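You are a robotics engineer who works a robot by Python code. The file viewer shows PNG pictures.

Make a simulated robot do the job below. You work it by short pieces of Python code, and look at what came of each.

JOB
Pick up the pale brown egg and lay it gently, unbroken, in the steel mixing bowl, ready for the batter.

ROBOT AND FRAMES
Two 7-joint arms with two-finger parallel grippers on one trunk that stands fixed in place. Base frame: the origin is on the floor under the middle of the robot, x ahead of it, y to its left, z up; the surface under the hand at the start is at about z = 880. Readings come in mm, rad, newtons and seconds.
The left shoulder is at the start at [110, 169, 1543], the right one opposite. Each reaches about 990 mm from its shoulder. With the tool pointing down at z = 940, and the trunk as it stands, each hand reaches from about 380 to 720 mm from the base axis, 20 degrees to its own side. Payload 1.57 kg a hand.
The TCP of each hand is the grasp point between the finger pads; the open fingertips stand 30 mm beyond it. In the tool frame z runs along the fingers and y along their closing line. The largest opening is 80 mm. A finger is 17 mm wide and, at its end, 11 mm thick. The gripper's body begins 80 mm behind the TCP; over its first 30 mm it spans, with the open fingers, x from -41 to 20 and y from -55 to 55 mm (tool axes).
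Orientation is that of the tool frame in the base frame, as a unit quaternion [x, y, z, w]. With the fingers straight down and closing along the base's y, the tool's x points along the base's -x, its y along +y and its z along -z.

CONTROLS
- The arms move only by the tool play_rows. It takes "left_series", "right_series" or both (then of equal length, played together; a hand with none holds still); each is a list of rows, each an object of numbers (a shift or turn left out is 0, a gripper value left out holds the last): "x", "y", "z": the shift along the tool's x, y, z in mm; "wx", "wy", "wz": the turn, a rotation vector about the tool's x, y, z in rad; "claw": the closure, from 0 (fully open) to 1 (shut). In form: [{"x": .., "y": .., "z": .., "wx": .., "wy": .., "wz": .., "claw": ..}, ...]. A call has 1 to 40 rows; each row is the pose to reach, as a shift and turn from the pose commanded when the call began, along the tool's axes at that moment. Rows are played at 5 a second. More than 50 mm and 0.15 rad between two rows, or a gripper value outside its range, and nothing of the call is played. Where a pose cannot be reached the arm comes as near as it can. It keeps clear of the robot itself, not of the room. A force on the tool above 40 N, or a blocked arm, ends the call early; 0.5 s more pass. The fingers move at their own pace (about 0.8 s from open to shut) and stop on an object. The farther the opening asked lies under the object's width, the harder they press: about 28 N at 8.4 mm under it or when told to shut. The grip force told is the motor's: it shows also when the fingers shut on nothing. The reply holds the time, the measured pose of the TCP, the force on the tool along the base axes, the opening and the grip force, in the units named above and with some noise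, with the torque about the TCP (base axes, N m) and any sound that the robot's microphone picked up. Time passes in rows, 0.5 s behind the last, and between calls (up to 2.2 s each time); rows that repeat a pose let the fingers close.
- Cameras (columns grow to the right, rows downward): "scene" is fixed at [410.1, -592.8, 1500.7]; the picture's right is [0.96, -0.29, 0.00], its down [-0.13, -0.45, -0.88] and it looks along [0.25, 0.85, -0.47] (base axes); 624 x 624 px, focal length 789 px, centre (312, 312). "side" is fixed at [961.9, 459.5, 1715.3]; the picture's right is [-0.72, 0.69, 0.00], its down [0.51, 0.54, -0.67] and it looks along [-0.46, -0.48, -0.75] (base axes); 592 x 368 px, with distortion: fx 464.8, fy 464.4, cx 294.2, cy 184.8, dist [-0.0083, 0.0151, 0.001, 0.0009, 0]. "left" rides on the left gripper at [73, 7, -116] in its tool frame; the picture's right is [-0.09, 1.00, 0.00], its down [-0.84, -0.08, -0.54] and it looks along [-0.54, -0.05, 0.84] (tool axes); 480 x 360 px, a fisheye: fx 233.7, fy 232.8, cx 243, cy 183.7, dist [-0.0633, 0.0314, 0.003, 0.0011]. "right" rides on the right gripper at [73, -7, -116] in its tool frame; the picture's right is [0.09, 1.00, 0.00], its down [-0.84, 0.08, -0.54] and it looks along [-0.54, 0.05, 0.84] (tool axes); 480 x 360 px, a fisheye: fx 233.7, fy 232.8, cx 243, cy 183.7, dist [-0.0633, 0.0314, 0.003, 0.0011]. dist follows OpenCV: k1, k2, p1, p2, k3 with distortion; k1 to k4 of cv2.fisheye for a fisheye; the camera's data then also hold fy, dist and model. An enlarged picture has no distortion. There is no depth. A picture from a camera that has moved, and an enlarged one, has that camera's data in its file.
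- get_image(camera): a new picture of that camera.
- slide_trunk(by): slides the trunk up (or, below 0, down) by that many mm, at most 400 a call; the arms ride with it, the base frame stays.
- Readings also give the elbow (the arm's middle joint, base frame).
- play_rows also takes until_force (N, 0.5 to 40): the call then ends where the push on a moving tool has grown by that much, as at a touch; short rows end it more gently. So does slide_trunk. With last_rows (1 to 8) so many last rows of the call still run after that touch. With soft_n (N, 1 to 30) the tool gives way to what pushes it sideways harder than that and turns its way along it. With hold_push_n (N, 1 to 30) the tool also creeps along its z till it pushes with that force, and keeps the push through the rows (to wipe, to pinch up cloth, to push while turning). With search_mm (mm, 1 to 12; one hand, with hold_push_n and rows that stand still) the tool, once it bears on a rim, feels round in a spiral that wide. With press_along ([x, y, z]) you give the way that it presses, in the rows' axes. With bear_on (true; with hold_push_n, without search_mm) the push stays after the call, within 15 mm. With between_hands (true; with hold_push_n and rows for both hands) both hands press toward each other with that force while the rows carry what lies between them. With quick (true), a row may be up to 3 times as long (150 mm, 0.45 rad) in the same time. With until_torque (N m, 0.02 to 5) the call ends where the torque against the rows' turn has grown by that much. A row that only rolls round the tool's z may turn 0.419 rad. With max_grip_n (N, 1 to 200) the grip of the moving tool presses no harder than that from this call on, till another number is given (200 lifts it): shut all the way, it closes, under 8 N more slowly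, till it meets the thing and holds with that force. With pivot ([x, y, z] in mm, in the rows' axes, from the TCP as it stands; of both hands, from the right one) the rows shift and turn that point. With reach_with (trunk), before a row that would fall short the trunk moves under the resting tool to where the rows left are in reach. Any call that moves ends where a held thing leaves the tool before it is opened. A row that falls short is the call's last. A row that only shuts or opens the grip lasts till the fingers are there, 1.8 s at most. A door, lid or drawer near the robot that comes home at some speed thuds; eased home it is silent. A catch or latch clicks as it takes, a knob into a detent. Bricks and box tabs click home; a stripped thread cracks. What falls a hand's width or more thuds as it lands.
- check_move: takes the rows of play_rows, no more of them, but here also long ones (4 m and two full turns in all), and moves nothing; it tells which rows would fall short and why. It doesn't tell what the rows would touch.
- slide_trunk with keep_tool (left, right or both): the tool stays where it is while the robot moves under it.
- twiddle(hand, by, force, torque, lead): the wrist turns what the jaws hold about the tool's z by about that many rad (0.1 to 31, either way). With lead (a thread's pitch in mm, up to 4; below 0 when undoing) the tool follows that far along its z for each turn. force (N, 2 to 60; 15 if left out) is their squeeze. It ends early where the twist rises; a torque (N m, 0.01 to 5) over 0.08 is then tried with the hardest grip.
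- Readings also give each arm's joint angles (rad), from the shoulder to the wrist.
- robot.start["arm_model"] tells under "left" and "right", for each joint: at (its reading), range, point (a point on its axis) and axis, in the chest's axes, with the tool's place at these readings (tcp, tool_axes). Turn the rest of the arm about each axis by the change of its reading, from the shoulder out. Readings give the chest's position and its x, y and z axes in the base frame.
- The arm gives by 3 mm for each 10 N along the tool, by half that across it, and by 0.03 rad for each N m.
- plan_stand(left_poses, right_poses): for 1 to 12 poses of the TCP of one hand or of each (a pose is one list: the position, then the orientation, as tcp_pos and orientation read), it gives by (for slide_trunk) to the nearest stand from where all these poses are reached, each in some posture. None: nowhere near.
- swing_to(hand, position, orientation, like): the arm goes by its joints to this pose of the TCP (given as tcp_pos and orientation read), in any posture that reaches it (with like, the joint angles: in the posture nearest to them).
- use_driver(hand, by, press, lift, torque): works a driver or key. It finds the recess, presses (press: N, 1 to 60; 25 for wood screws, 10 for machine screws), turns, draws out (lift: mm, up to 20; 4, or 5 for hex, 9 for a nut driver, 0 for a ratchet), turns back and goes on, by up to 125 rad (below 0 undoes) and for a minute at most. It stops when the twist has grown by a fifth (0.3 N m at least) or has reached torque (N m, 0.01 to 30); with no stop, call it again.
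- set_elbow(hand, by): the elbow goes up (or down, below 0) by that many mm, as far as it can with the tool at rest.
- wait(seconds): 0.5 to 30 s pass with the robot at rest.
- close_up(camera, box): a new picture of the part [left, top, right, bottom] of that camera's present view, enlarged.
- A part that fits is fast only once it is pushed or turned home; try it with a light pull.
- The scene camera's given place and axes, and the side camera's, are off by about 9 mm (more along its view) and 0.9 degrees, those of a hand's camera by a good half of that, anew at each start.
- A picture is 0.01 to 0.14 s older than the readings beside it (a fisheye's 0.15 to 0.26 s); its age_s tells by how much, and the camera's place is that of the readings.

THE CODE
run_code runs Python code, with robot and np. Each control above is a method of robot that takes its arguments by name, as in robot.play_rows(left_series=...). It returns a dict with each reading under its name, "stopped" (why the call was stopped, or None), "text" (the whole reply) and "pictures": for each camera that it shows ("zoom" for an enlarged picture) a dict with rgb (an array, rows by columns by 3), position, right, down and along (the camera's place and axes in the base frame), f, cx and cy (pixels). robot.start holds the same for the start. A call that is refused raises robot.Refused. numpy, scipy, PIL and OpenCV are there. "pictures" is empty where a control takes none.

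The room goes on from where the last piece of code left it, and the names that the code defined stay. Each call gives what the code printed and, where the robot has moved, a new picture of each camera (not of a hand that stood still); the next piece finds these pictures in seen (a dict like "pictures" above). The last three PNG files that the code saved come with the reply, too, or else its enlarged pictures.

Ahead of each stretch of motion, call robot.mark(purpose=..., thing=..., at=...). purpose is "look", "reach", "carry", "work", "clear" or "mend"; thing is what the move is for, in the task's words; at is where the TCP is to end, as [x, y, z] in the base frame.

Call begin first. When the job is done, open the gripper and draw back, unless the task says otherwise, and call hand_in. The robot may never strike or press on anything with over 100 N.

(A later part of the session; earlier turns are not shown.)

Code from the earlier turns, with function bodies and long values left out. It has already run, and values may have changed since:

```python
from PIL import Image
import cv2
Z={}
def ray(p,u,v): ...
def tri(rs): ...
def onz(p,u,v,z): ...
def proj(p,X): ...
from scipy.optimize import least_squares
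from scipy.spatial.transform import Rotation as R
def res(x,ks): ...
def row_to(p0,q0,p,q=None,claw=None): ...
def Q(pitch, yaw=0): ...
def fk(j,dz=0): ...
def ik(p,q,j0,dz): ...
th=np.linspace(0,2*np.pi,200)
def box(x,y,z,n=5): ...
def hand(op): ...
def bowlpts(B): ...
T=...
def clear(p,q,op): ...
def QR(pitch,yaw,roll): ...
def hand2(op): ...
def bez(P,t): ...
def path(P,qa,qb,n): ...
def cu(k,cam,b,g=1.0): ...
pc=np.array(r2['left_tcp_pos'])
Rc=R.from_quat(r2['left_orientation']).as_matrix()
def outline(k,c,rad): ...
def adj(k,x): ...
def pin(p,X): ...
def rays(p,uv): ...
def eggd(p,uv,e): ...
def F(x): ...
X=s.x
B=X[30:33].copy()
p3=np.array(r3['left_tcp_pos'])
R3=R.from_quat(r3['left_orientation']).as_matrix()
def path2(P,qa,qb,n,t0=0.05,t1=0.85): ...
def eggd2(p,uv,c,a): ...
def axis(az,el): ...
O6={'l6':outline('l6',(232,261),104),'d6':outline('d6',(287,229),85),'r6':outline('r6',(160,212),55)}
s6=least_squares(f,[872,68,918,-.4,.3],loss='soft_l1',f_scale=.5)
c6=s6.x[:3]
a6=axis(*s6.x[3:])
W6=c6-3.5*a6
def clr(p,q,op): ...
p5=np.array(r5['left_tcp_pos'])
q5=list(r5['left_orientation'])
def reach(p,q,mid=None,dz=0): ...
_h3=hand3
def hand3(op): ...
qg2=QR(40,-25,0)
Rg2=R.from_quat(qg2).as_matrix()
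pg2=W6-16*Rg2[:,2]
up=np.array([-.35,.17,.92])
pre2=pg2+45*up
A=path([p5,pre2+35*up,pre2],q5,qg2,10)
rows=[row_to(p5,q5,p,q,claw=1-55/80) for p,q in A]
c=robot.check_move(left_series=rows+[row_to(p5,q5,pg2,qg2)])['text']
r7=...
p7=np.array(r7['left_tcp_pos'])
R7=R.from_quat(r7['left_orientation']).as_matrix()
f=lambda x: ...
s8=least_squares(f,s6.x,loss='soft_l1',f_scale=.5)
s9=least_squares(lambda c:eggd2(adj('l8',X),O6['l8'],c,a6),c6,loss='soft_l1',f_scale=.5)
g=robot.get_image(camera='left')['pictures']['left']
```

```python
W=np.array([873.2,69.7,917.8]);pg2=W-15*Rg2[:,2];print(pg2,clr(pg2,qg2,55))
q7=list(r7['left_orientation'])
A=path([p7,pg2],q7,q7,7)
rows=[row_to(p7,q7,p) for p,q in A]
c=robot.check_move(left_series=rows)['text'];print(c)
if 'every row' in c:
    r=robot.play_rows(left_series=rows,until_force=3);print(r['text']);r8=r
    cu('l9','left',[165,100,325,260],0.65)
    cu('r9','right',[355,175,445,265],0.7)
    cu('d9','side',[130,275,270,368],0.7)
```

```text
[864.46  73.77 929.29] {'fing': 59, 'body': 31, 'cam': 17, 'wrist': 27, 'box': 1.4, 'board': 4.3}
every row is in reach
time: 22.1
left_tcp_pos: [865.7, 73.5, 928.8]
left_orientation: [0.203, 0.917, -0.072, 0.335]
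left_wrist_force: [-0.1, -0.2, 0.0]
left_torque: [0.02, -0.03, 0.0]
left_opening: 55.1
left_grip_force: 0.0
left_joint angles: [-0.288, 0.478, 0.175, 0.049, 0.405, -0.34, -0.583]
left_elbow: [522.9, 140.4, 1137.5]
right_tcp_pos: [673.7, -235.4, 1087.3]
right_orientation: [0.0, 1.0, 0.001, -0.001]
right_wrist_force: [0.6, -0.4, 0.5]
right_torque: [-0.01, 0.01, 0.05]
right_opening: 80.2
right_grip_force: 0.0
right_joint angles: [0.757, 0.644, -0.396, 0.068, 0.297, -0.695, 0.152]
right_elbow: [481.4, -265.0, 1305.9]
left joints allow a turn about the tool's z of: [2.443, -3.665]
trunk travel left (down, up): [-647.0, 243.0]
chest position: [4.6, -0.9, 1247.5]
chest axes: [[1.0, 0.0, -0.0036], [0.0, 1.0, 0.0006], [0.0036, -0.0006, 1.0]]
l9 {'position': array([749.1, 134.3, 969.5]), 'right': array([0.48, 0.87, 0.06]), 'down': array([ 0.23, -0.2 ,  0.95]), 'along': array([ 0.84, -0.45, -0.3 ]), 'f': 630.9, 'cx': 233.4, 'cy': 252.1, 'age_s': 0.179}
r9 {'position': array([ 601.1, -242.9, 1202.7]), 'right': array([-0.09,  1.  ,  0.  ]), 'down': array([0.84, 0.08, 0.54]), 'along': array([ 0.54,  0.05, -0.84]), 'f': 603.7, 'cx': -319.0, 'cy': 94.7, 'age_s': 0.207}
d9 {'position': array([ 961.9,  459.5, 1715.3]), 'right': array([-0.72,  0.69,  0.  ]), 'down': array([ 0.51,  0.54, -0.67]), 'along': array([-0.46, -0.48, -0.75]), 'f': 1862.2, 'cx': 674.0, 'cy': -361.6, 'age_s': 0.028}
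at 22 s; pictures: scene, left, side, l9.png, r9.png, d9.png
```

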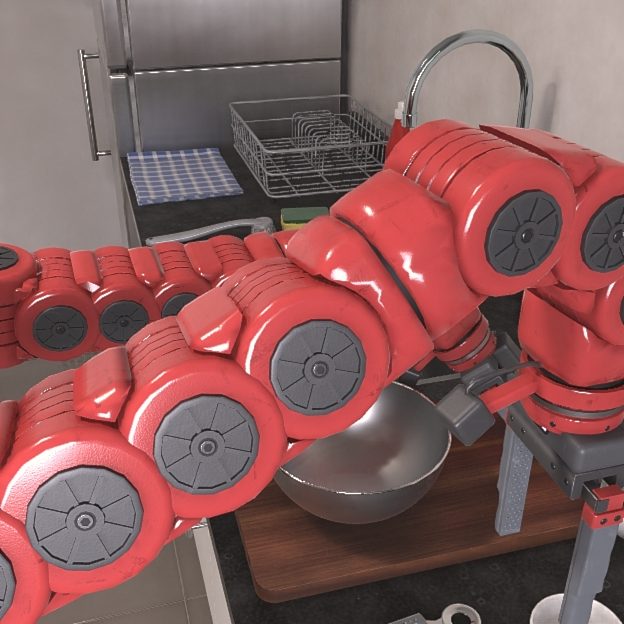

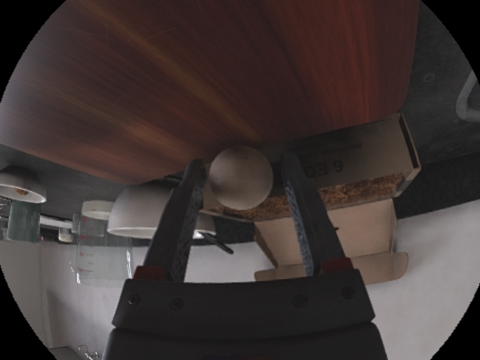

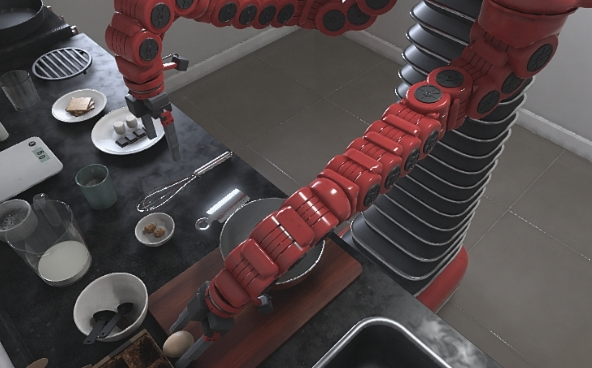

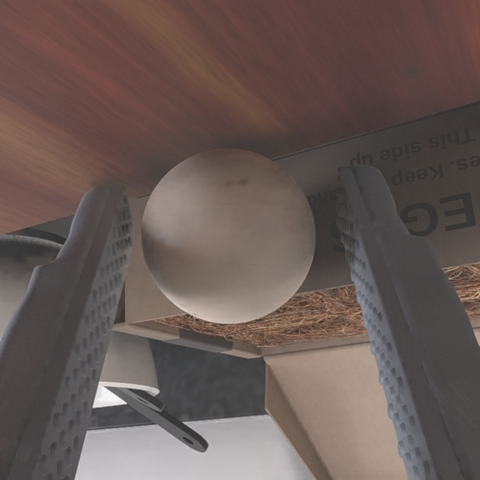

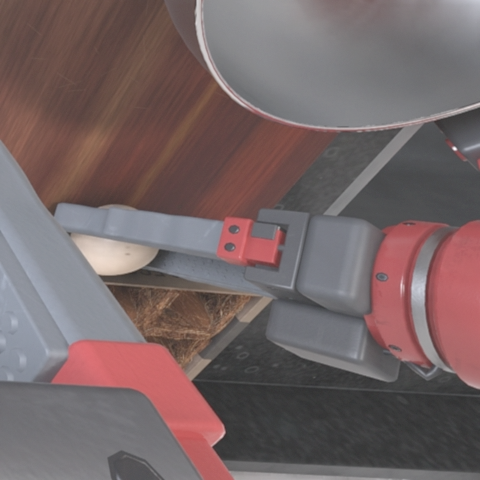

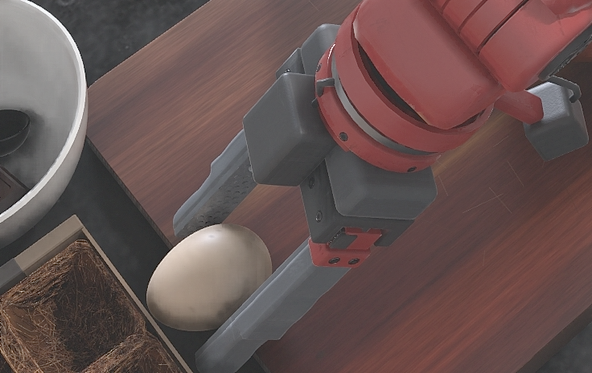

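```python
p8=np.array(r8['left_tcp_pos']);R8=R.from_quat(r8['left_orientation']).as_matrix()
o9=outline('l9',(228,236),87)
o9=np.array([(142,236),(155,190),(185,160),(228,148),(272,160),(303,192),(315,236),(304,279),(272,312),(230,324),(185,312),(154,281)])
pp=adj('l9',X)
s9=least_squares(lambda c:eggd2(pp,o9,c,a6),c6,loss='soft_l1',f_scale=.5);print(s9.x,np.median(abs(s9.fun)))
print('waist in tool',R8.T@(s9.x-4*a6-p8),'from other cams',R8.T@(s8.x[:3]-4*a6-p8),'axis',R8.T@a6)
print([pin(pp,p8+R8@np.array([8.2*a,28.5*b,29.5]))[0][0].round(1) for a,b in [(1,1),(-1,1),(1,-1),(-1,-1)]])
print([pin(adj('r9',X),p8+R8@np.array([8.2*a,-37,29.5]))[0][0].round(1) for a in (1,-1)])
```

```text
[876.4   68.02 918.25] 0.137558400743516
waist in tool [ 0.17 -0.75 12.76] from other cams [ 1.06 -0.27 14.3 ] axis [-0.64  0.06  0.76]
[array([337.1, 170.2]), array([337.2, 223.8]), array([124. , 187.3]), array([134.6, 239.2])]
[array([ 58.5, 205.8]), array([ 51.7, 228.8])]
at 22 s; pictures: none, as the robot has not moved
```

```python
r=robot.play_rows(left_series=[{'claw':1.0}],max_grip_n=11);print(r['text']);r9=r
cu('l10','left',[165,100,325,260],0.65)
cu('r10','right',[355,175,445,265],0.7)
cu('d10','side',[130,275,270,368],0.7)
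```

```text
time: 23.7
left_tcp_pos: [865.1, 73.3, 926.8]
left_orientation: [0.203, 0.917, -0.075, 0.336]
left_wrist_force: [0.4, 0.2, 0.2]
left_mean force: [0.02, -0.06, 0.09]
left_torque: [0.0, 0.04, -0.02]
left_opening: 41.2
left_grip_force: 11.0
left_joint angles: [-0.278, 0.48, 0.169, 0.045, 0.414, -0.339, -0.592]
left_elbow: [522.2, 140.4, 1134.8]
right_tcp_pos: [673.8, -235.4, 1087.3]
right_orientation: [0.0, 1.0, 0.001, -0.001]
right_wrist_force: [0.0, -0.6, -0.3]
right_mean force: [0.21, 0.1, -0.17]
right_torque: [0.02, -0.01, -0.01]
right_opening: 80.2
right_grip_force: 0.1
right_joint angles: [0.757, 0.644, -0.396, 0.068, 0.297, -0.695, 0.152]
right_elbow: [481.1, -263.8, 1303.9]
left joints allow a turn about the tool's z of: [2.443, -3.665]
trunk travel left (down, up): [-647.0, 243.0]
chest position: [4.8, -0.8, 1247.5]
chest axes: [[1.0, 0.0, -0.0038], [0.0, 1.0, 0.0005], [0.0038, -0.0005, 1.0]]
l10 {'position': array([750.7, 135. , 968. ]), 'right': array([0.49, 0.87, 0.06]), 'down': array([ 0.23, -0.19,  0.95]), 'along': array([ 0.84, -0.45, -0.29]), 'f': 630.9, 'cx': 233.4, 'cy': 252.1, 'age_s': 0.183}
r10 {'position': array([ 601.2, -242.8, 1202.6]), 'right': array([-0.09,  1.  ,  0.  ]), 'down': array([0.84, 0.08, 0.54]), 'along': array([ 0.54,  0.05, -0.84]), 'f': 603.7, 'cx': -319.0, 'cy': 94.7, 'age_s': 0.211}
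d10 {'position': array([ 961.9,  459.5, 1715.3]), 'right': array([-0.72,  0.69,  0.  ]), 'down': array([ 0.51,  0.54, -0.67]), 'along': array([-0.46, -0.48, -0.75]), 'f': 1862.2, 'cx': 674.0, 'cy': -361.6, 'age_s': 0.032}
at 24 s; pictures: scene, left, side, l10.png, r10.png, d10.png
```

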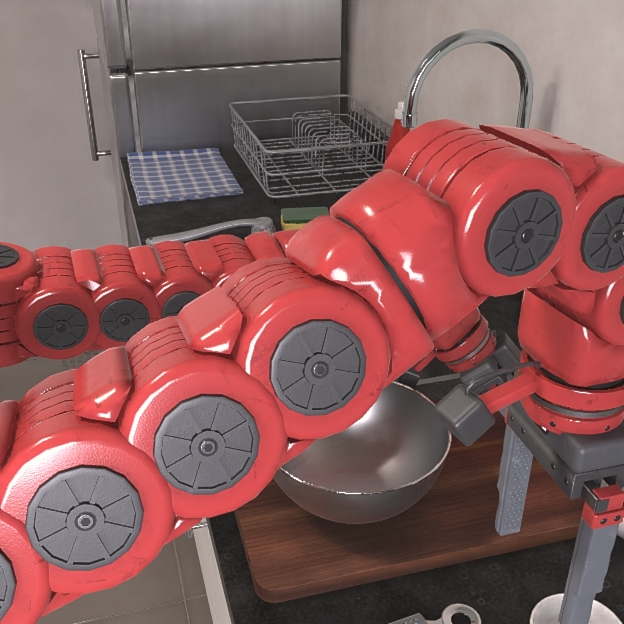

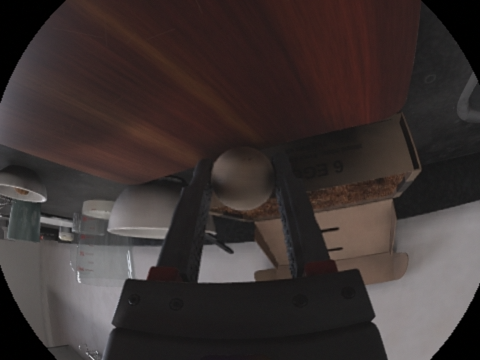

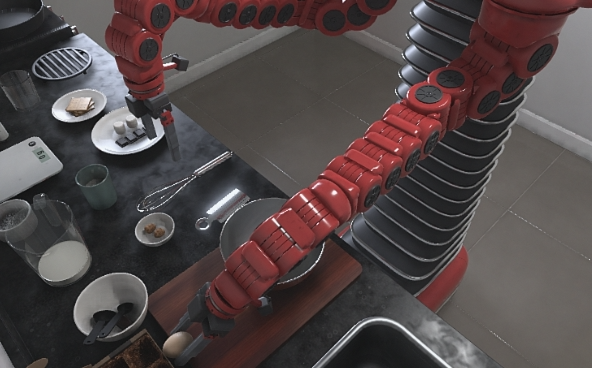

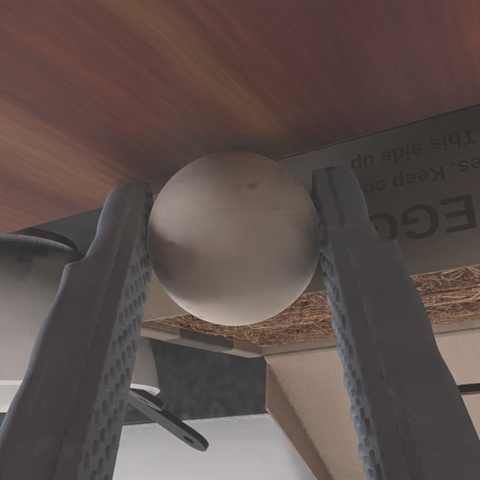

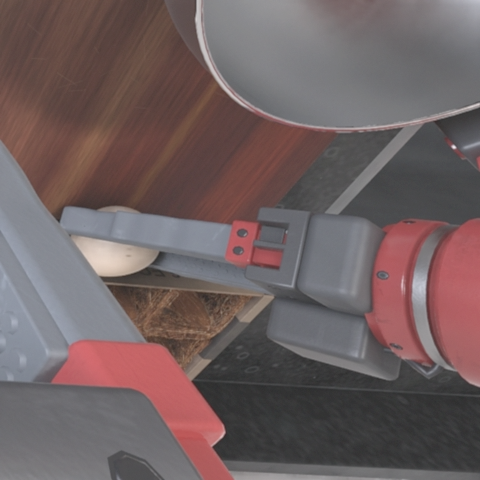

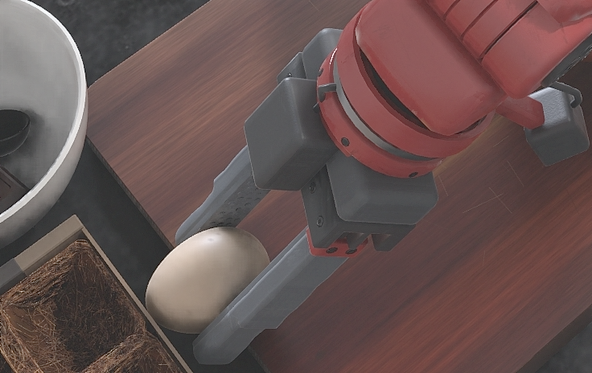

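```python
p9=np.array([865.1,73.4,928.]);q9=qg2
robot.mark(purpose='carry',thing='pale brown egg, into the steel mixing bowl',at=[631,51,934])
pl=p9+[-3,2,10]
rows=[row_to(p9,q9,p) for p,q in path([p9,pl],q9,q9,4)]
r=robot.play_rows(left_series=rows);print(r['text']);r10=r
cu('l11','left',[165,100,325,260],0.65)
cu('r11','right',[355,175,445,265],0.7)
cu('d11','side',[130,275,270,368],0.7)
```

```text
time: 25.7
left_tcp_pos: [864.5, 76.3, 938.0]
left_orientation: [0.205, 0.917, -0.074, 0.335]
left_wrist_force: [1.2, -0.2, -1.3]
left_torque: [-0.01, 0.01, -0.03]
left_opening: 41.2
left_grip_force: 11.3
left_joint angles: [-0.302, 0.468, 0.188, 0.072, 0.419, -0.363, -0.571]
left_elbow: [519.7, 142.2, 1132.8]
right_tcp_pos: [673.8, -235.5, 1087.3]
right_orientation: [0.0, 1.0, 0.001, -0.001]
right_wrist_force: [0.7, -0.6, -0.8]
right_torque: [-0.04, -0.03, 0.03]
right_opening: 80.2
right_grip_force: 0.1
right_joint angles: [0.757, 0.644, -0.396, 0.068, 0.297, -0.695, 0.152]
right_elbow: [481.1, -263.8, 1303.9]
left joints allow a turn about the tool's z of: [2.618, -3.665]
trunk travel left (down, up): [-647.0, 243.0]
chest position: [4.7, -0.9, 1247.5]
chest axes: [[1.0, 0.0, -0.0037], [0.0, 1.0, 0.0005], [0.0037, -0.0005, 1.0]]
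l11 {'position': array([747.2, 137.3, 977.8]), 'right': array([0.49, 0.87, 0.06]), 'down': array([ 0.23, -0.19,  0.95]), 'along': array([ 0.84, -0.45, -0.29]), 'f': 630.9, 'cx': 233.4, 'cy': 252.1, 'age_s': 0.172}
r11 {'position': array([ 601.2, -242.9, 1202.6]), 'right': array([-0.09,  1.  ,  0.  ]), 'down': array([0.84, 0.08, 0.54]), 'along': array([ 0.54,  0.05, -0.84]), 'f': 603.7, 'cx': -319.0, 'cy': 94.7, 'age_s': 0.2}
d11 {'position': array([ 961.9,  459.5, 1715.3]), 'right': array([-0.72,  0.69,  0.  ]), 'down': array([ 0.51,  0.54, -0.67]), 'along': array([-0.46, -0.48, -0.75]), 'f': 1862.2, 'cx': 674.0, 'cy': -361.6, 'age_s': 0.054}
at 26 s; pictures: scene, left, side, l11.png, r11.png, d11.png
```

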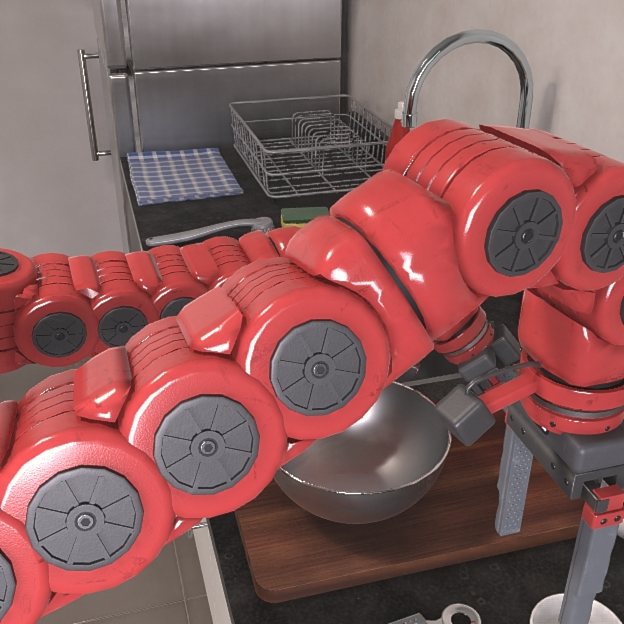

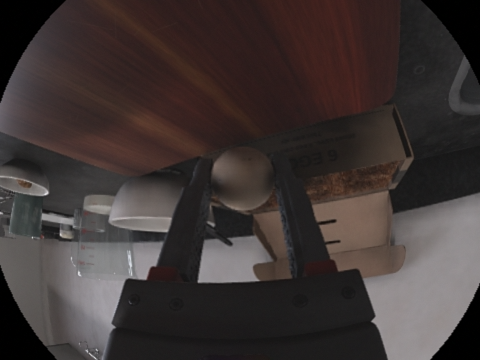

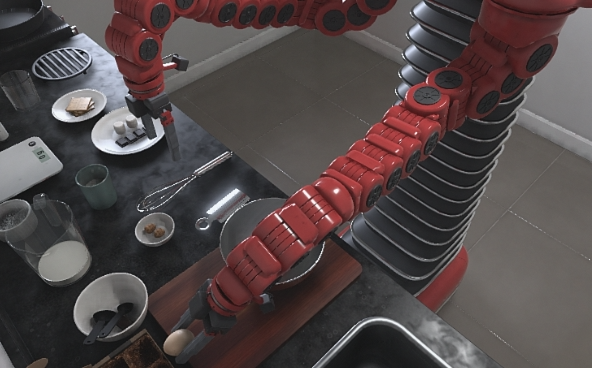

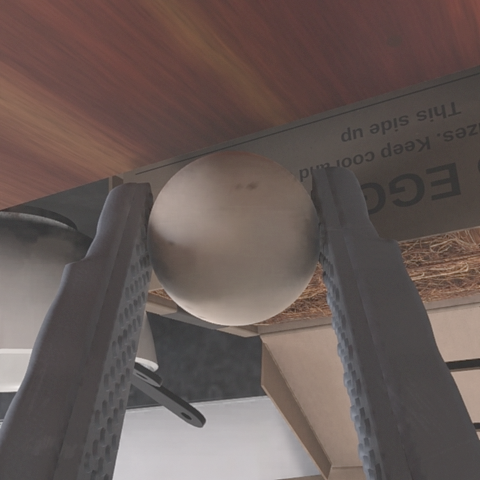

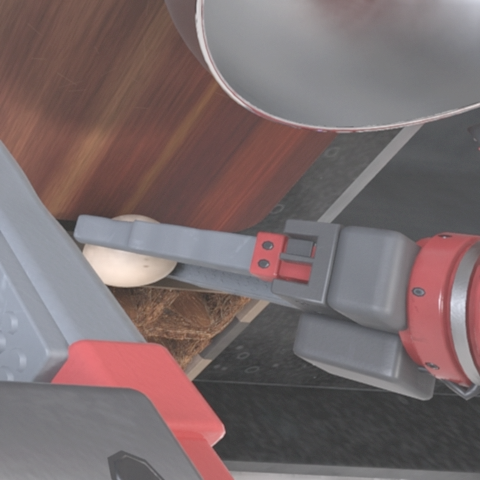

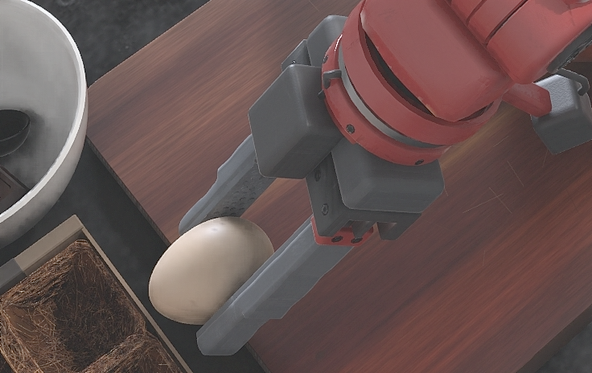

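```python
ims=[]
for k,bx in [('db',(200,150,380,330)),('rb',(40,205,220,385)),('lb',(260,165,440,345))]:
    a=Z[k]['rgb'].astype(float);crop=a[bx[1]:bx[3],bx[0]:bx[2]]
    crop=cv2.GaussianBlur(crop,(0,0),1);e=np.clip(128+14*(crop-cv2.GaussianBlur(crop,(0,0),6)),0,255).astype(np.uint8)
    e=cv2.resize(e,None,fx=3,fy=3,interpolation=cv2.INTER_CUBIC)
    uv=pin(adj(k,X),np.c_[B[0]+38*np.cos(th[::10]),B[1]+38*np.sin(th[::10]),899+0*th[::10]])[0]
    for u_,v_ in uv:cv2.circle(e,(int((u_-bx[0])*3),int((v_-bx[1])*3)),2,(0,255,0),-1)
    ims.append(e)
Image.fromarray(np.hstack(ims)).save('floor.png')
ea=np.array([-0.64,0.03,0.76]);ea/=np.linalg.norm(ea);ec=np.array([-3,0,15.3])
u1=np.cross(ea,[0,1,0]);u1/=np.linalg.norm(u1);u2=np.cross(ea,u1)
EGG=np.array([ec+28.06*np.cos(b)*ea+21.21*np.sin(b)*(1-X[29]*np.cos(b))*(np.cos(a)*u1+np.sin(a)*u2) for b in np.linspace(0,np.pi,30) for a in th[::6]])
p10=np.array([863.6,76,938.]);CC={}
for pb,yb in [(10,-30),(15,-30),(20,-30),(24,-30),(20,-40)]:
    qb=QR(pb,yb,0);Rb=R.from_quat(qb).as_matrix()
    pf=np.array([B[0],B[1],0])-Rb@[-1,0,17];pf[2]=899-(EGG@Rb.T)[:,2].min();ph=pf+[0,0,16]
    C=path2([p10,p10+[-25,15,140],[ph[0]+50,ph[1]+10,1090],ph+[-5,3,90],ph],qg2,qb,26,0.03,0.6)
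    rows=[row_to(p10,qg2,p,q) for p,q in C];CC[pb,yb]=(qb,Rb,pf,ph,C,rows)
    print(pb,yb,pf,clr(pf,qb,50),robot.check_move(left_series=rows+[row_to(p10,qg2,pf-[0,0,5],qb),row_to(p10,qg2,pf+[0,10,130],qb)])['text'])
    print([int(T['bowl'].query(p+R.from_quat(q).apply(EGG))[0].min()) for p,q in C]);print([min(clr(p,q,42)[k] for k in ['fing','body','cam','wrist']) for p,q in C])
```

```text
10 -30 [629.35  51.99 936.49] {'fing': 6, 'body': 43, 'cam': 44, 'wrist': 77, 'box': 246.4, 'board': 9.0} left hand would fall short: row 18, 19, 20, 21, 22, 23, 24, 25, 26, 27, 28 (row 18: joint 3, 6 at its end (1 is at the shoulder); short by 14.0 mm and 0.0 rad; the last pose is in reach with the trunk moved by 150.0 mm; with reach_with the robot looks for a place from which the rows are in reach)
[119, 117, 114, 110, 104, 97, 89, 79, 68, 58, 49, 41, 36, 33, 34, 40, 48, 57, 65, 64, 50, 38, 29, 21, 17, 15]
[18, 17, 17, 22, 31, 43, 59, 72, 65, 57, 44, 36, 37, 39, 38, 38, 42, 49, 56, 60, 57, 45, 35, 28, 23, 22]
15 -30 [628.11  52.7  935.25] {'fing': 4, 'body': 36, 'cam': 37, 'wrist': 66, 'box': 245.6, 'board': 7.6} left hand would fall short: row 17, 18, 19, 20, 21, 22, 23, 24, 25, 26, 27, 28 (row 17: joint 3, 6 at its end (1 is at the shoulder); short by 18.0 mm and 0.0 rad; the last pose is in reach with the trunk moved by 150.0 mm; with reach_with the robot looks for a place from which the rows are in reach)
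[119, 117, 114, 110, 104, 97, 89, 79, 68, 58, 49, 41, 36, 34, 35, 40, 48, 57, 64, 64, 50, 39, 29, 21, 17, 15]
[18, 17, 17, 22, 30, 41, 56, 71, 65, 57, 44, 36, 37, 39, 37, 39, 42, 48, 56, 59, 56, 44, 34, 27, 22, 20]
20 -30 [626.91  53.4  934.01] {'fing': 3, 'body': 29, 'cam': 33, 'wrist': 56, 'box': 244.8, 'board': 6.4} left hand would fall short: row 16, 17, 18, 19, 20, 21, 22, 23, 24, 25, 26, 27, 28 (row 16: joint 3, 6 at its end (1 is at the shoulder); short by 18.0 mm and 0.0 rad; the last pose is in reach with the trunk moved by 100.0 mm; with reach_with the robot looks for a place from which the rows are in reach)
[119, 117, 114, 110, 104, 97, 89, 79, 68, 58, 49, 41, 37, 34, 36, 41, 48, 56, 64, 64, 51, 39, 29, 22, 17, 15]
[18, 17, 17, 21, 29, 39, 53, 69, 65, 57, 45, 37, 37, 38, 36, 39, 42, 48, 55, 59, 55, 43, 33, 25, 21, 19]
24 -30 [625.98  53.93 933.04] {'fing': 3, 'body': 24, 'cam': 32, 'wrist': 49, 'box': 244.2, 'board': 5.7} left hand would fall short: row 15, 16, 17, 18, 19, 20, 21, 28 (row 15: joint 3, 6 at its end (1 is at the shoulder); short by 4.0 mm and 0.0 rad; the last pose is in reach with the trunk moved by 50.0 mm; with reach_with the robot looks for a place from which the rows are in reach)
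[119, 117, 114, 110, 104, 97, 89, 79, 68, 58, 49, 41, 37, 35, 36, 41, 48, 56, 63, 64, 51, 39, 29, 22, 17, 15]
[18, 17, 17, 21, 28, 38, 51, 66, 65, 58, 46, 37, 37, 39, 36, 38, 42, 48, 55, 58, 54, 42, 32, 25, 20, 19]
20 -40 [627.59  54.36 934.01] {'fing': 3, 'body': 29, 'cam': 33, 'wrist': 56, 'box': 240.8, 'board': 6.4} left hand would fall short: row 17, 18, 19, 20, 21, 22, 23, 24, 25, 26, 27, 28 (row 17: joint 3, 6 at its end (1 is at the shoulder); short by 21.0 mm and 0.0 rad; the last pose is in reach with the trunk moved by 100.0 mm; with reach_with the robot looks for a place from which the rows are in reach)
[119, 117, 114, 110, 104, 97, 89, 79, 68, 58, 49, 41, 37, 34, 36, 42, 50, 58, 65, 64, 51, 39, 29, 22, 17, 15]
[18, 17, 17, 22, 31, 41, 55, 69, 63, 55, 43, 35, 37, 39, 36, 37, 41, 47, 55, 58, 54, 43, 33, 25, 21, 19]
at 26 s; pictures: scene, side, floor.png
```

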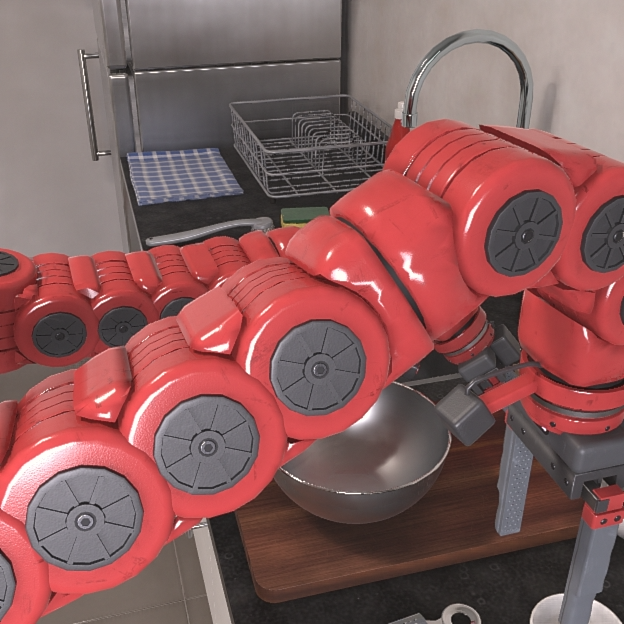

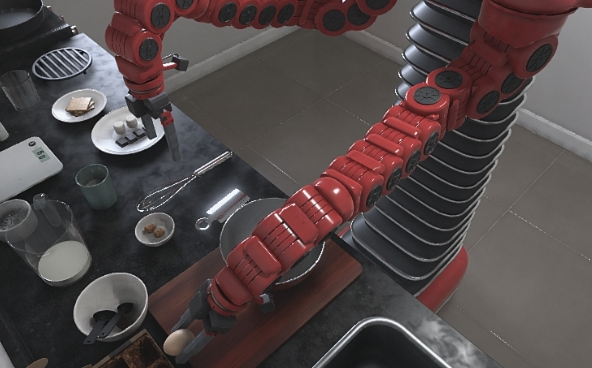

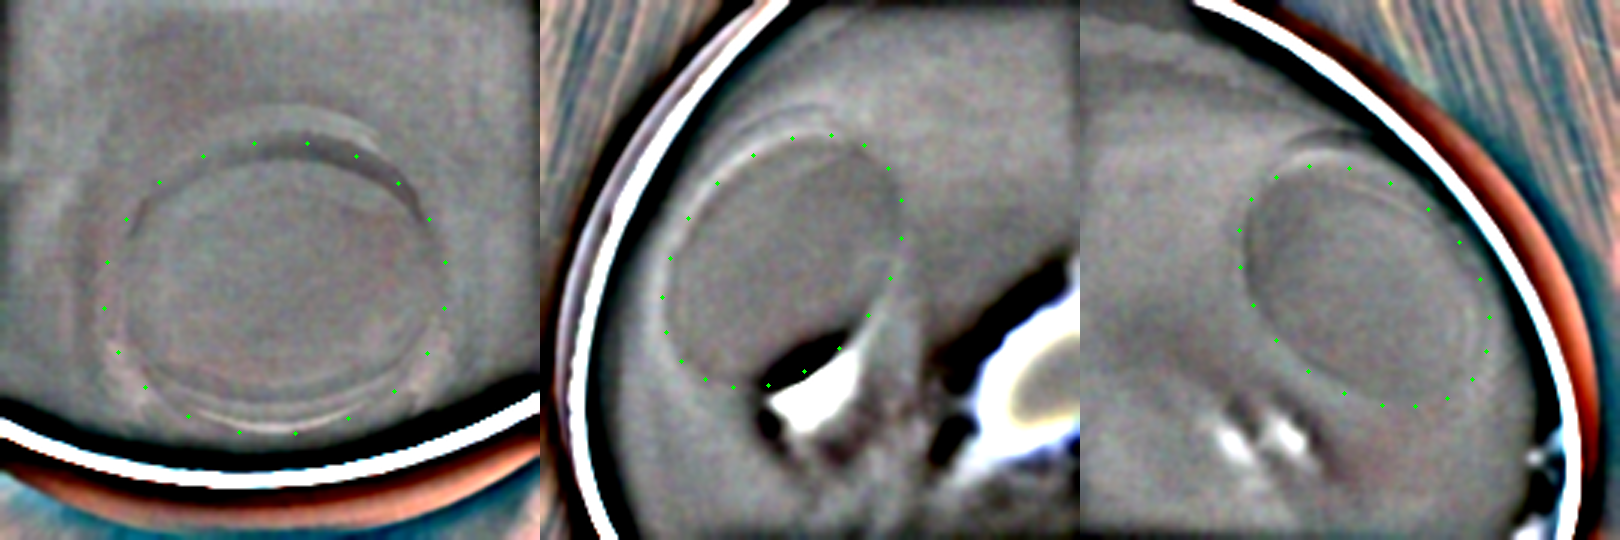

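```python
print([clr(p10+[0,0,h],qg2,42)['cam'] for h in range(0,70,8)])
for dz in [100,115,130]:
  for pb,yb in [(15,-30),(20,-30),(20,-40)]:
    u=np.array([0,0,dz]);qb=QR(pb,yb,0);Rb=R.from_quat(qb).as_matrix()
    pf=np.array([B[0],B[1],0])-Rb@[-1,0,17];pf[2]=900-(EGG@Rb.T)[:,2].min();ph=pf+[0,0,16]
    ps=p10+u
    C=path2([ps,[760,68,1075],[ph[0]+10,ph[1]+5,1075],ph+[-5,3,90],ph],qg2,qb,22,0.0,0.6)
    rows=[row_to(ps,qg2,p,q) for p,q in C]
    print(dz,pb,yb,pf,robot.check_move(left_series=rows+[row_to(ps,qg2,pf-[0,0,5],qb),row_to(ps,qg2,pf+[0,10,130],qb)])['text'])
    if yb==-40:print([int(T['bowl'].query(p+R.from_quat(q).apply(EGG))[0].min()) for p,q in C]);print([min(clr(p,q,42)[k] for k in ['fing','body','cam','wrist']) for p,q in C])
```

```text
[17, 17, 18, 21, 26, 31, 37, 44, 50]
100 15 -30 [628.11  52.7  936.25] left hand would fall short: row 24 (row 24: joint 3, 6 at its end (1 is at the shoulder); short by 23.0 mm and 0.0 rad; the last pose is in reach with the trunk moved by 50.0 mm; with reach_with the robot looks for a place from which the rows are in reach)
100 20 -30 [626.91  53.4  935.01] every row is in reach
100 20 -40 [627.59  54.36 935.01] every row is in reach
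[118, 114, 107, 97, 87, 75, 64, 53, 46, 42, 42, 47, 55, 63, 69, 73, 58, 44, 33, 24, 18, 16]
[84, 86, 89, 95, 87, 75, 61, 49, 44, 46, 44, 44, 49, 54, 59, 61, 60, 48, 36, 28, 22, 20]
115 15 -30 [628.11  52.7  936.25] left hand would fall short: row 24 (row 24: joint 3, 6 at its end (1 is at the shoulder); short by 7.0 mm and 0.0 rad; the last pose is in reach with the trunk moved by 50.0 mm; with reach_with the robot looks for a place from which the rows are in reach)
115 20 -30 [626.91  53.4  935.01] every row is in reach
115 20 -40 [627.59  54.36 935.01] every row is in reach
[123, 119, 112, 102, 91, 80, 68, 57, 49, 44, 44, 48, 56, 64, 69, 73, 58, 44, 33, 24, 18, 16]
[98, 99, 102, 102, 92, 79, 65, 53, 48, 50, 45, 45, 50, 55, 59, 61, 60, 48, 36, 28, 22, 20]
130 15 -30 [628.11  52.7  936.25] every row is in reach
130 20 -30 [626.91  53.4  935.01] every row is in reach
130 20 -40 [627.59  54.36 935.01] every row is in reach
[130, 125, 118, 108, 97, 85, 73, 62, 53, 47, 46, 49, 56, 64, 69, 73, 58, 44, 33, 24, 18, 16]
[112, 113, 115, 110, 97, 83, 69, 58, 52, 52, 47, 46, 50, 55, 59, 61, 60, 48, 36, 28, 22, 20]
at 26 s; pictures: scene, side
```

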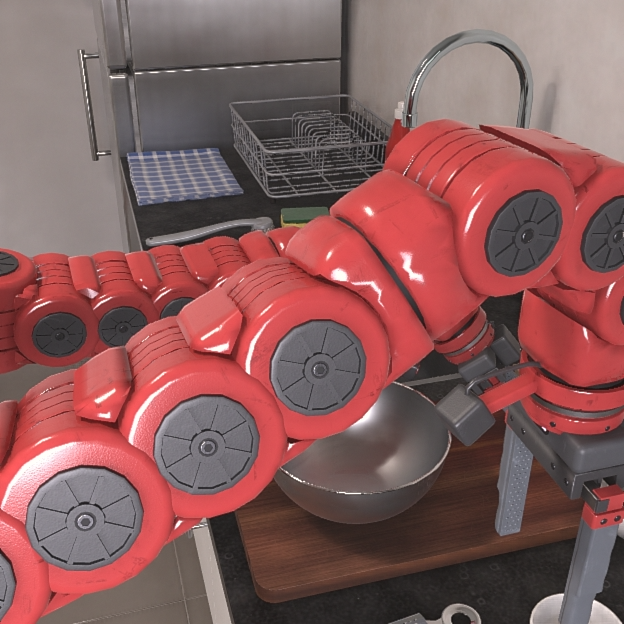

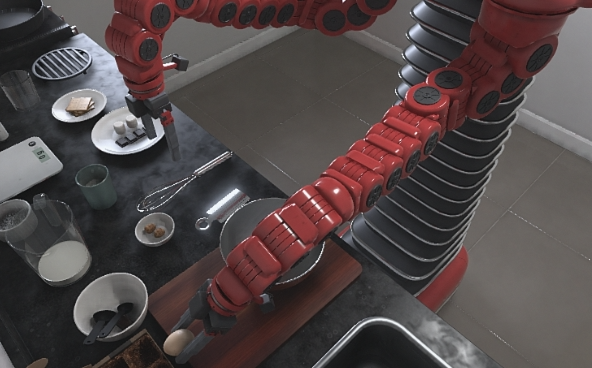

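```python
cu('l12','left',[165,100,325,260],0.65)
def shift(a,b):
    A_=cv2.GaussianBlur(Z[a]['rgb'][...,1].astype(np.float32),(0,0),1.2);B_=cv2.GaussianBlur(Z[b]['rgb'][...,1].astype(np.float32),(0,0),1.2)
    A_=A_-cv2.GaussianBlur(A_,(0,0),6);B_=B_-cv2.GaussianBlur(B_,(0,0),6)
    m=cv2.matchTemplate(B_[156:216,208:284],A_[174:198,226:266],cv2.TM_CCOEFF_NORMED);_,v,_,l=cv2.minMaxLoc(m);return np.array(l)-18,round(v,2)
print(shift('l10','l11'),shift('l10','l12'))
dz=140;u=np.array([0,0,dz]);qb=QR(16,-30,0);Rb=R.from_quat(qb).as_matrix()
pf=np.array([B[0],B[1],0])-Rb@[-1,0,17];pf[2]=900-(EGG@Rb.T)[:,2].min();ph=pf+[0,0,16]
def carry(ps,qs):return path2([ps,[760,68,1068],[ph[0]+15,ph[1]+5,1060],ph+[-3,2,80],ph],qs,qb,22,0.0,0.6)
ps=p10+u;C=carry(ps,qg2);j=np.array(r10['left_joint angles'])
for p,q in C:
    j,e=ik(p,q,j,-210+dz)
    print(p.round(),int(T['bowl'].query(p+R.from_quat(q).apply(EGG))[0].min()),min(clr(p,q,42)[k] for k in ['fing','body','cam','wrist']),j,round(e,1))
print(robot.check_move(left_series=[row_to(ps,qg2,p,q) for p,q in C]+[row_to(ps,qg2,pf-[0,0,5],qb),row_to(ps,qg2,pf+[0,20,130],qb)])['text'])
```

```text
l12 {'position': array([747.2, 137.3, 977.8]), 'right': array([0.49, 0.87, 0.06]), 'down': array([ 0.23, -0.19,  0.95]), 'along': array([ 0.84, -0.45, -0.29]), 'f': 630.9, 'cx': 233.4, 'cy': 252.1, 'age_s': 0.172}
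(array([0, 0]), 0.96) (array([0, 0]), 0.94)
[ 862.   76. 1078.] 135 122 [-0.2   0.44  0.1   0.15  0.32 -0.41 -0.41] 14.1
[ 856.   75. 1077.] 130 122 [-0.2   0.44  0.1   0.15  0.31 -0.41 -0.41] 11.3
[ 848.   75. 1077.] 122 123 [-0.2   0.44  0.1   0.15  0.31 -0.43 -0.41] 6.9
[ 837.   74. 1075.] 112 114 [-0.2   0.44  0.1   0.15  0.3  -0.44 -0.41] 1.2
[ 823.   73. 1074.] 100 101 [-0.13  0.48  0.03  0.07  0.25 -0.39 -0.42] 0.1
[ 808.   72. 1073.] 88 87 [-0.1   0.5   0.    0.03  0.22 -0.36 -0.42] 0.0
[ 791.   70. 1071.] 74 72 [-0.07  0.52 -0.02 -0.01  0.2  -0.35 -0.41] 0.0
[ 772.   69. 1069.] 61 58 [-0.06  0.53 -0.04 -0.04  0.18 -0.33 -0.39] 0.0
[ 752.   67. 1066.] 50 48 [-0.05  0.55 -0.06 -0.06  0.17 -0.32 -0.38] 0.0
[ 732.   65. 1063.] 41 45 [-0.05  0.56 -0.08 -0.09  0.15 -0.32 -0.36] 0.0
[ 712.   63. 1059.] 37 40 [-0.04  0.57 -0.09 -0.11  0.14 -0.31 -0.34] 0.0
[ 691.   62. 1053.] 38 38 [-0.05  0.57 -0.11 -0.13  0.13 -0.31 -0.32] 0.0
[ 672.   60. 1046.] 45 41 [-0.04  0.58 -0.12 -0.15  0.13 -0.29 -0.31] 0.0
[ 655.   58. 1036.] 54 47 [-0.02  0.58 -0.15 -0.17  0.14 -0.26 -0.29] 0.0
[ 642.   56. 1023.] 63 55 [-0.02  0.57 -0.16 -0.18  0.15 -0.23 -0.28] 0.0
[ 634.   55. 1007.] 70 61 [-0.02  0.56 -0.17 -0.19  0.13 -0.21 -0.26] 0.0
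[630.  54. 992.] 57 60 [-0.02  0.54 -0.17 -0.19  0.12 -0.2  -0.25] 0.0
[628.  54. 979.] 43 48 [-0.03  0.53 -0.16 -0.18  0.1  -0.19 -0.24] 0.0
[628.  53. 968.] 32 37 [-0.04  0.52 -0.16 -0.18  0.08 -0.19 -0.23] 0.0
[628.  53. 959.] 24 28 [-0.04  0.51 -0.15 -0.17  0.07 -0.19 -0.23] 0.0
[628.  53. 954.] 18 23 [-0.05  0.51 -0.15 -0.17  0.06 -0.19 -0.22] 0.0
[628.  53. 952.] 16 21 [-0.05  0.51 -0.15 -0.17  0.06 -0.19 -0.22] 0.0
every row is in reach
at 26 s; pictures: scene, side, l12.png
```

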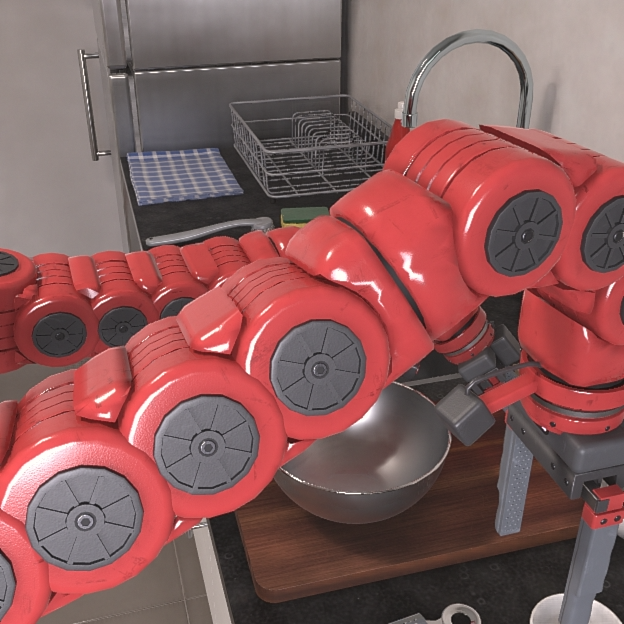

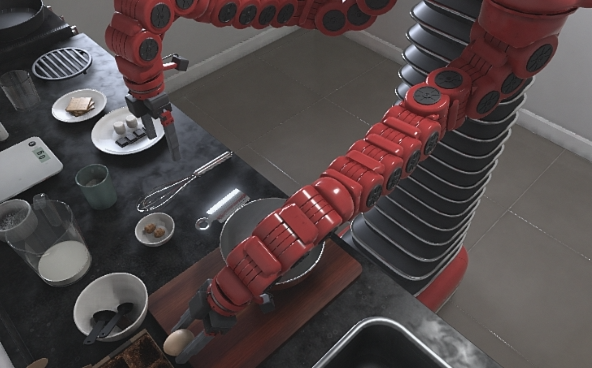

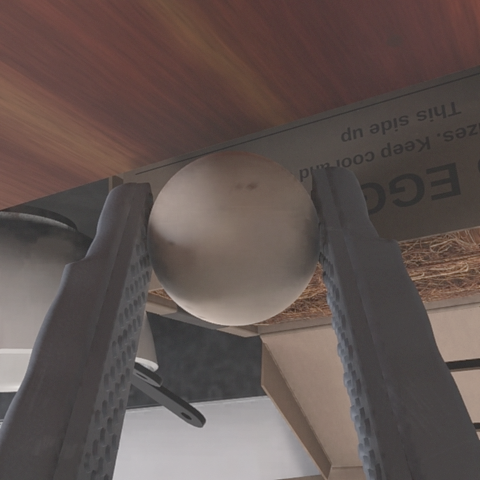

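```python
robot.mark(purpose='carry',thing='pale brown egg, into the steel mixing bowl',at=pf.round().tolist())
r=robot.slide_trunk(by=138);print(r['text']);r11=r
if r['stopped'] is None and r['left_opening']>40:
    ps=np.array(r['left_tcp_pos']);qs=list(r['left_orientation']);C=carry(ps,qs)
    rows=[row_to(ps,qs,p,q) for p,q in C]
    c=robot.check_move(left_series=rows+[row_to(ps,qs,pf-[0,0,5],qb)])['text'];print(c)
    if 'every row' in c:
        r=robot.play_rows(left_series=rows);print(r['text']);r12=r;print(ph,qb)
cu('l13','left',[165,100,325,260],0.65)
cu('l13w','left',[110,40,380,300],0.65)
cu('d13','side',[180,185,370,303],0.7)
print(shift('l10','l13'))
```

```text
time: 28.1
left_tcp_pos: [865.0, 75.8, 1075.9]
left_orientation: [0.205, 0.917, -0.074, 0.335]
left_wrist_force: [0.6, -0.5, -0.5]
left_torque: [0.01, 0.02, 0.01]
left_opening: 41.2
left_grip_force: 11.2
left_joint angles: [-0.323, 0.473, 0.202, 0.063, 0.426, -0.358, -0.586]
left_elbow: [515.3, 141.4, 1274.2]
right_tcp_pos: [673.8, -237.0, 1223.2]
right_orientation: [0.0, 1.0, 0.001, -0.002]
right_wrist_force: [1.0, 0.6, 0.7]
right_torque: [0.02, 0.0, -0.02]
right_opening: 80.2
right_grip_force: 0.1
right_joint angles: [0.763, 0.646, -0.4, 0.068, 0.298, -0.693, 0.152]
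right_elbow: [481.6, -265.6, 1442.0]
trunk travel left (down, up): [-785.0, 105.0]
chest position: [5.4, -1.5, 1384.9]
chest axes: [[1.0, 0.0, -0.004], [0.0, 1.0, 0.0005], [0.004, -0.0005, 1.0]]
every row is in reach
time: 32.7
left_tcp_pos: [624.9, 52.5, 952.3]
left_orientation: [0.254, 0.957, -0.037, 0.133]
left_wrist_force: [-0.3, -0.1, -0.4]
left_torque: [-0.02, -0.04, -0.01]
left_opening: 41.2
left_grip_force: 10.7
left_joint angles: [-0.581, 0.175, 0.482, 0.382, 0.937, -0.595, 0.019]
left_elbow: [397.8, 183.5, 1150.4]
right_tcp_pos: [674.0, -236.3, 1225.0]
right_orientation: [0.0, 1.0, 0.001, -0.001]
right_wrist_force: [-0.2, 0.5, 0.4]
right_torque: [0.03, 0.03, -0.01]
right_opening: 80.2
right_grip_force: 0.0
right_joint angles: [0.759, 0.646, -0.398, 0.066, 0.298, -0.693, 0.152]
right_elbow: [478.5, -264.3, 1444.1]
left joints allow a turn about the tool's z of: [2.967, -2.967]
trunk travel left (down, up): [-785.0, 105.0]
chest position: [4.8, -0.4, 1387.6]
chest axes: [[1.0, 0.0, -0.0032], [0.0, 1.0, 0.0005], [0.0032, -0.0005, 1.0]]
[627.87  52.84 952.01] [0.25630023594721063, 0.9565255025468813, -0.036020649094440846, 0.13443089254206314]
l13 {'position': array([ 539.8,  109.8, 1041.5]), 'right': array([0.57, 0.82, 0.02]), 'down': array([ 0.53, -0.39,  0.75]), 'along': array([ 0.63, -0.42, -0.66]), 'f': 630.9, 'cx': 233.4, 'cy': 252.1, 'age_s': 0.16}
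l13w {'position': array([ 539.8,  109.8, 1041.5]), 'right': array([0.57, 0.82, 0.02]), 'down': array([ 0.53, -0.39,  0.75]), 'along': array([ 0.63, -0.42, -0.66]), 'f': 296.4, 'cx': 234.9, 'cy': 271.6, 'age_s': 0.16}
d13 {'position': array([ 961.9,  459.5, 1715.3]), 'right': array([-0.72,  0.69,  0.  ]), 'down': array([ 0.51,  0.54, -0.67]), 'along': array([-0.46, -0.48, -0.75]), 'f': 1447.8, 'cx': 356.0, 'cy': 2.0, 'age_s': 0.042}
(array([0, 0]), 0.92)
at 33 s; pictures: scene, right, left, side, l13.png, l13w.png, d13.png
```

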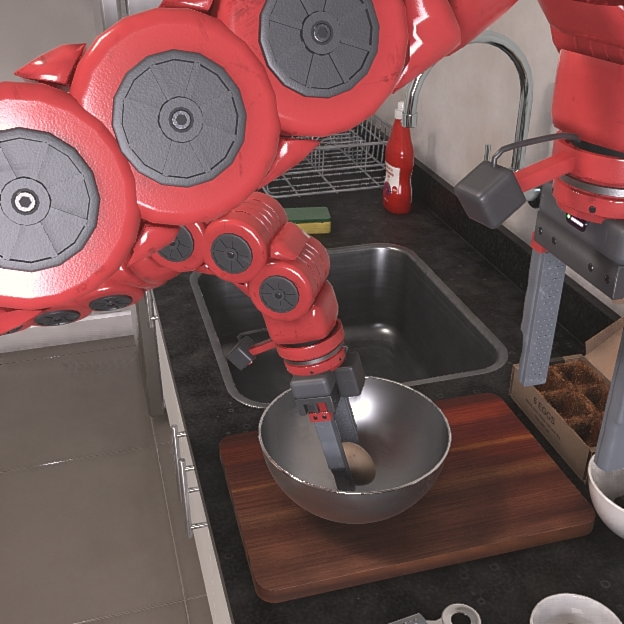

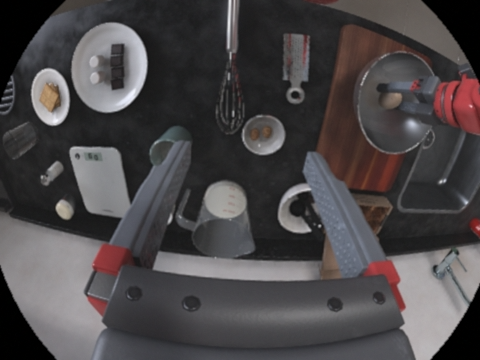

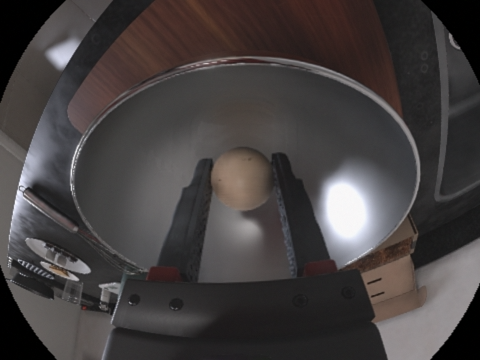

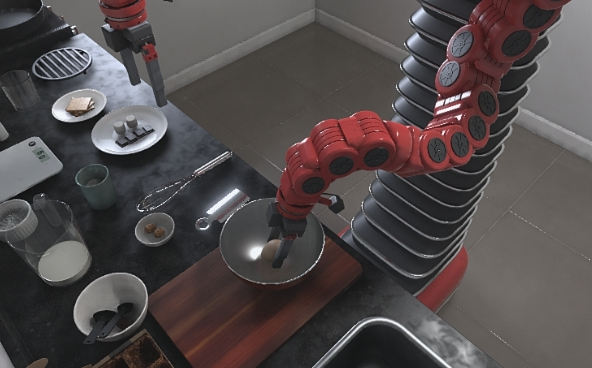

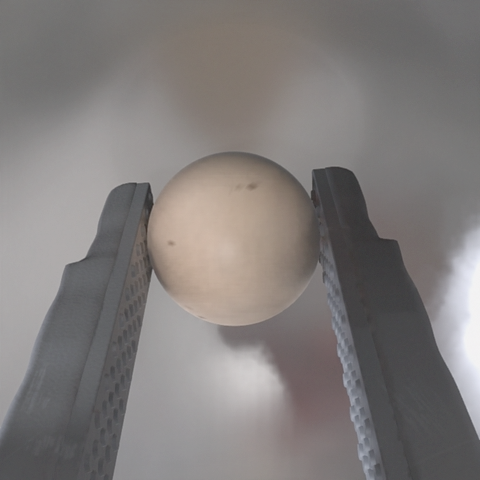

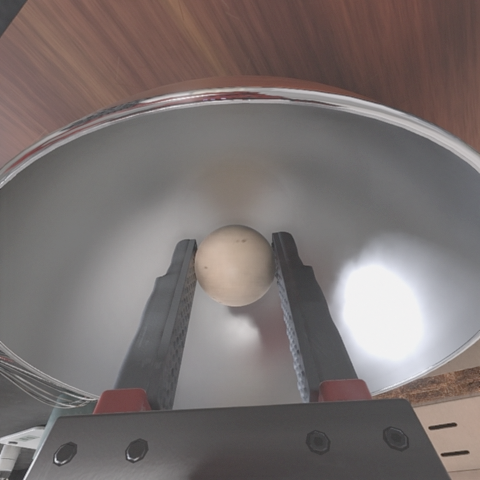

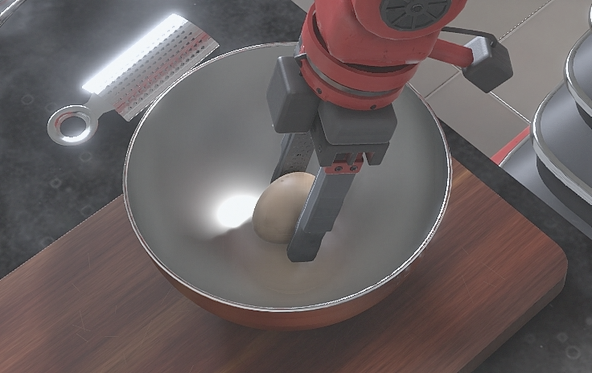

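```python
Z['lw']=seen['left'];pw=adj('lw',X)
pts=np.array([onz(pw,u_,v_,987)[:2] for u_,v_ in [(72,180),(82,140),(130,93),(240,61),(340,79),(400,122),(418,172),(402,222),(82,222)]])
sB=least_squares(lambda x:np.hypot(*(pts-x[:2]).T)-x[2],[633,50,101]);print(sB.x,sB.fun.std())
p12=np.array(r12['left_tcp_pos']);q12=list(r12['left_orientation'])
ds=[1.5,4,7,9.5,11.3,12.5]+list(np.arange(13.2,21.5,0.7))
rows=[row_to(p12,q12,p12+[2*min(d/11,1),0,-d]) for d in ds]
if np.linalg.norm(sB.x[:2]-B[:2])<6:
    r=robot.play_rows(left_series=rows,until_force=1.5);print(r['text']);r13=r
    cu('l14','left',[165,100,325,260],0.65)
    cu('d14','side',[230,220,320,290],0.7)
    cu('r14','right',[355,65,425,135],0.7)
    print(shift('l10','l14'))
```

```text
[633.83  50.13 100.92] 0.43051847732830406
time: 35.5
left_tcp_pos: [627.5, 53.0, 938.4]
left_orientation: [0.254, 0.957, -0.037, 0.134]
left_wrist_force: [-0.1, 0.0, 0.6]
left_torque: [0.03, 0.01, -0.02]
left_opening: 41.2
left_grip_force: 10.2
left_joint angles: [-0.6, 0.169, 0.475, 0.368, 0.911, -0.579, -0.005]
left_elbow: [397.6, 180.4, 1144.6]
right_tcp_pos: [673.9, -236.1, 1225.0]
right_orientation: [0.0, 1.0, 0.001, -0.001]
right_wrist_force: [-0.2, 0.9, -0.4]
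right_torque: [0.0, -0.02, -0.01]
right_opening: 80.2
right_grip_force: 0.2
right_joint angles: [0.759, 0.646, -0.398, 0.066, 0.298, -0.693, 0.15]
right_elbow: [478.5, -264.3, 1444.1]
left joints allow a turn about the tool's z of: [2.967, -3.491]
trunk travel left (down, up): [-786.0, 104.0]
chest position: [4.6, -0.3, 1387.6]
chest axes: [[1.0, 0.0, -0.0031], [0.0, 1.0, 0.0004], [0.0031, -0.0004, 1.0]]
stopped in row 11 (left hand): the force on the tool changed by as much as was asked; the commanded pose now lies on the row's line, as far along as the tool got
l14 {'position': array([ 541.9,  110.3, 1028.6]), 'right': array([0.57, 0.82, 0.03]), 'down': array([ 0.53, -0.39,  0.75]), 'along': array([ 0.63, -0.41, -0.66]), 'f': 630.9, 'cx': 233.4, 'cy': 252.1, 'age_s': 0.171}
d14 {'position': array([ 961.9,  459.5, 1715.3]), 'right': array([-0.72,  0.69,  0.  ]), 'down': array([ 0.51,  0.54, -0.67]), 'along': array([-0.46, -0.48, -0.75]), 'f': 2476.4, 'cx': 398.5, 'cy': -187.8, 'age_s': 0.053}
r14 {'position': array([ 600.9, -243.1, 1341. ]), 'right': array([-0.09,  1.  ,  0.  ]), 'down': array([0.84, 0.08, 0.54]), 'along': array([ 0.54,  0.05, -0.84]), 'f': 736.3, 'cx': -396.6, 'cy': 613.2, 'age_s': 0.199}
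(array([0, 0]), 0.91)
at 35 s; pictures: scene, left, side, l14.png, d14.png, r14.png
```

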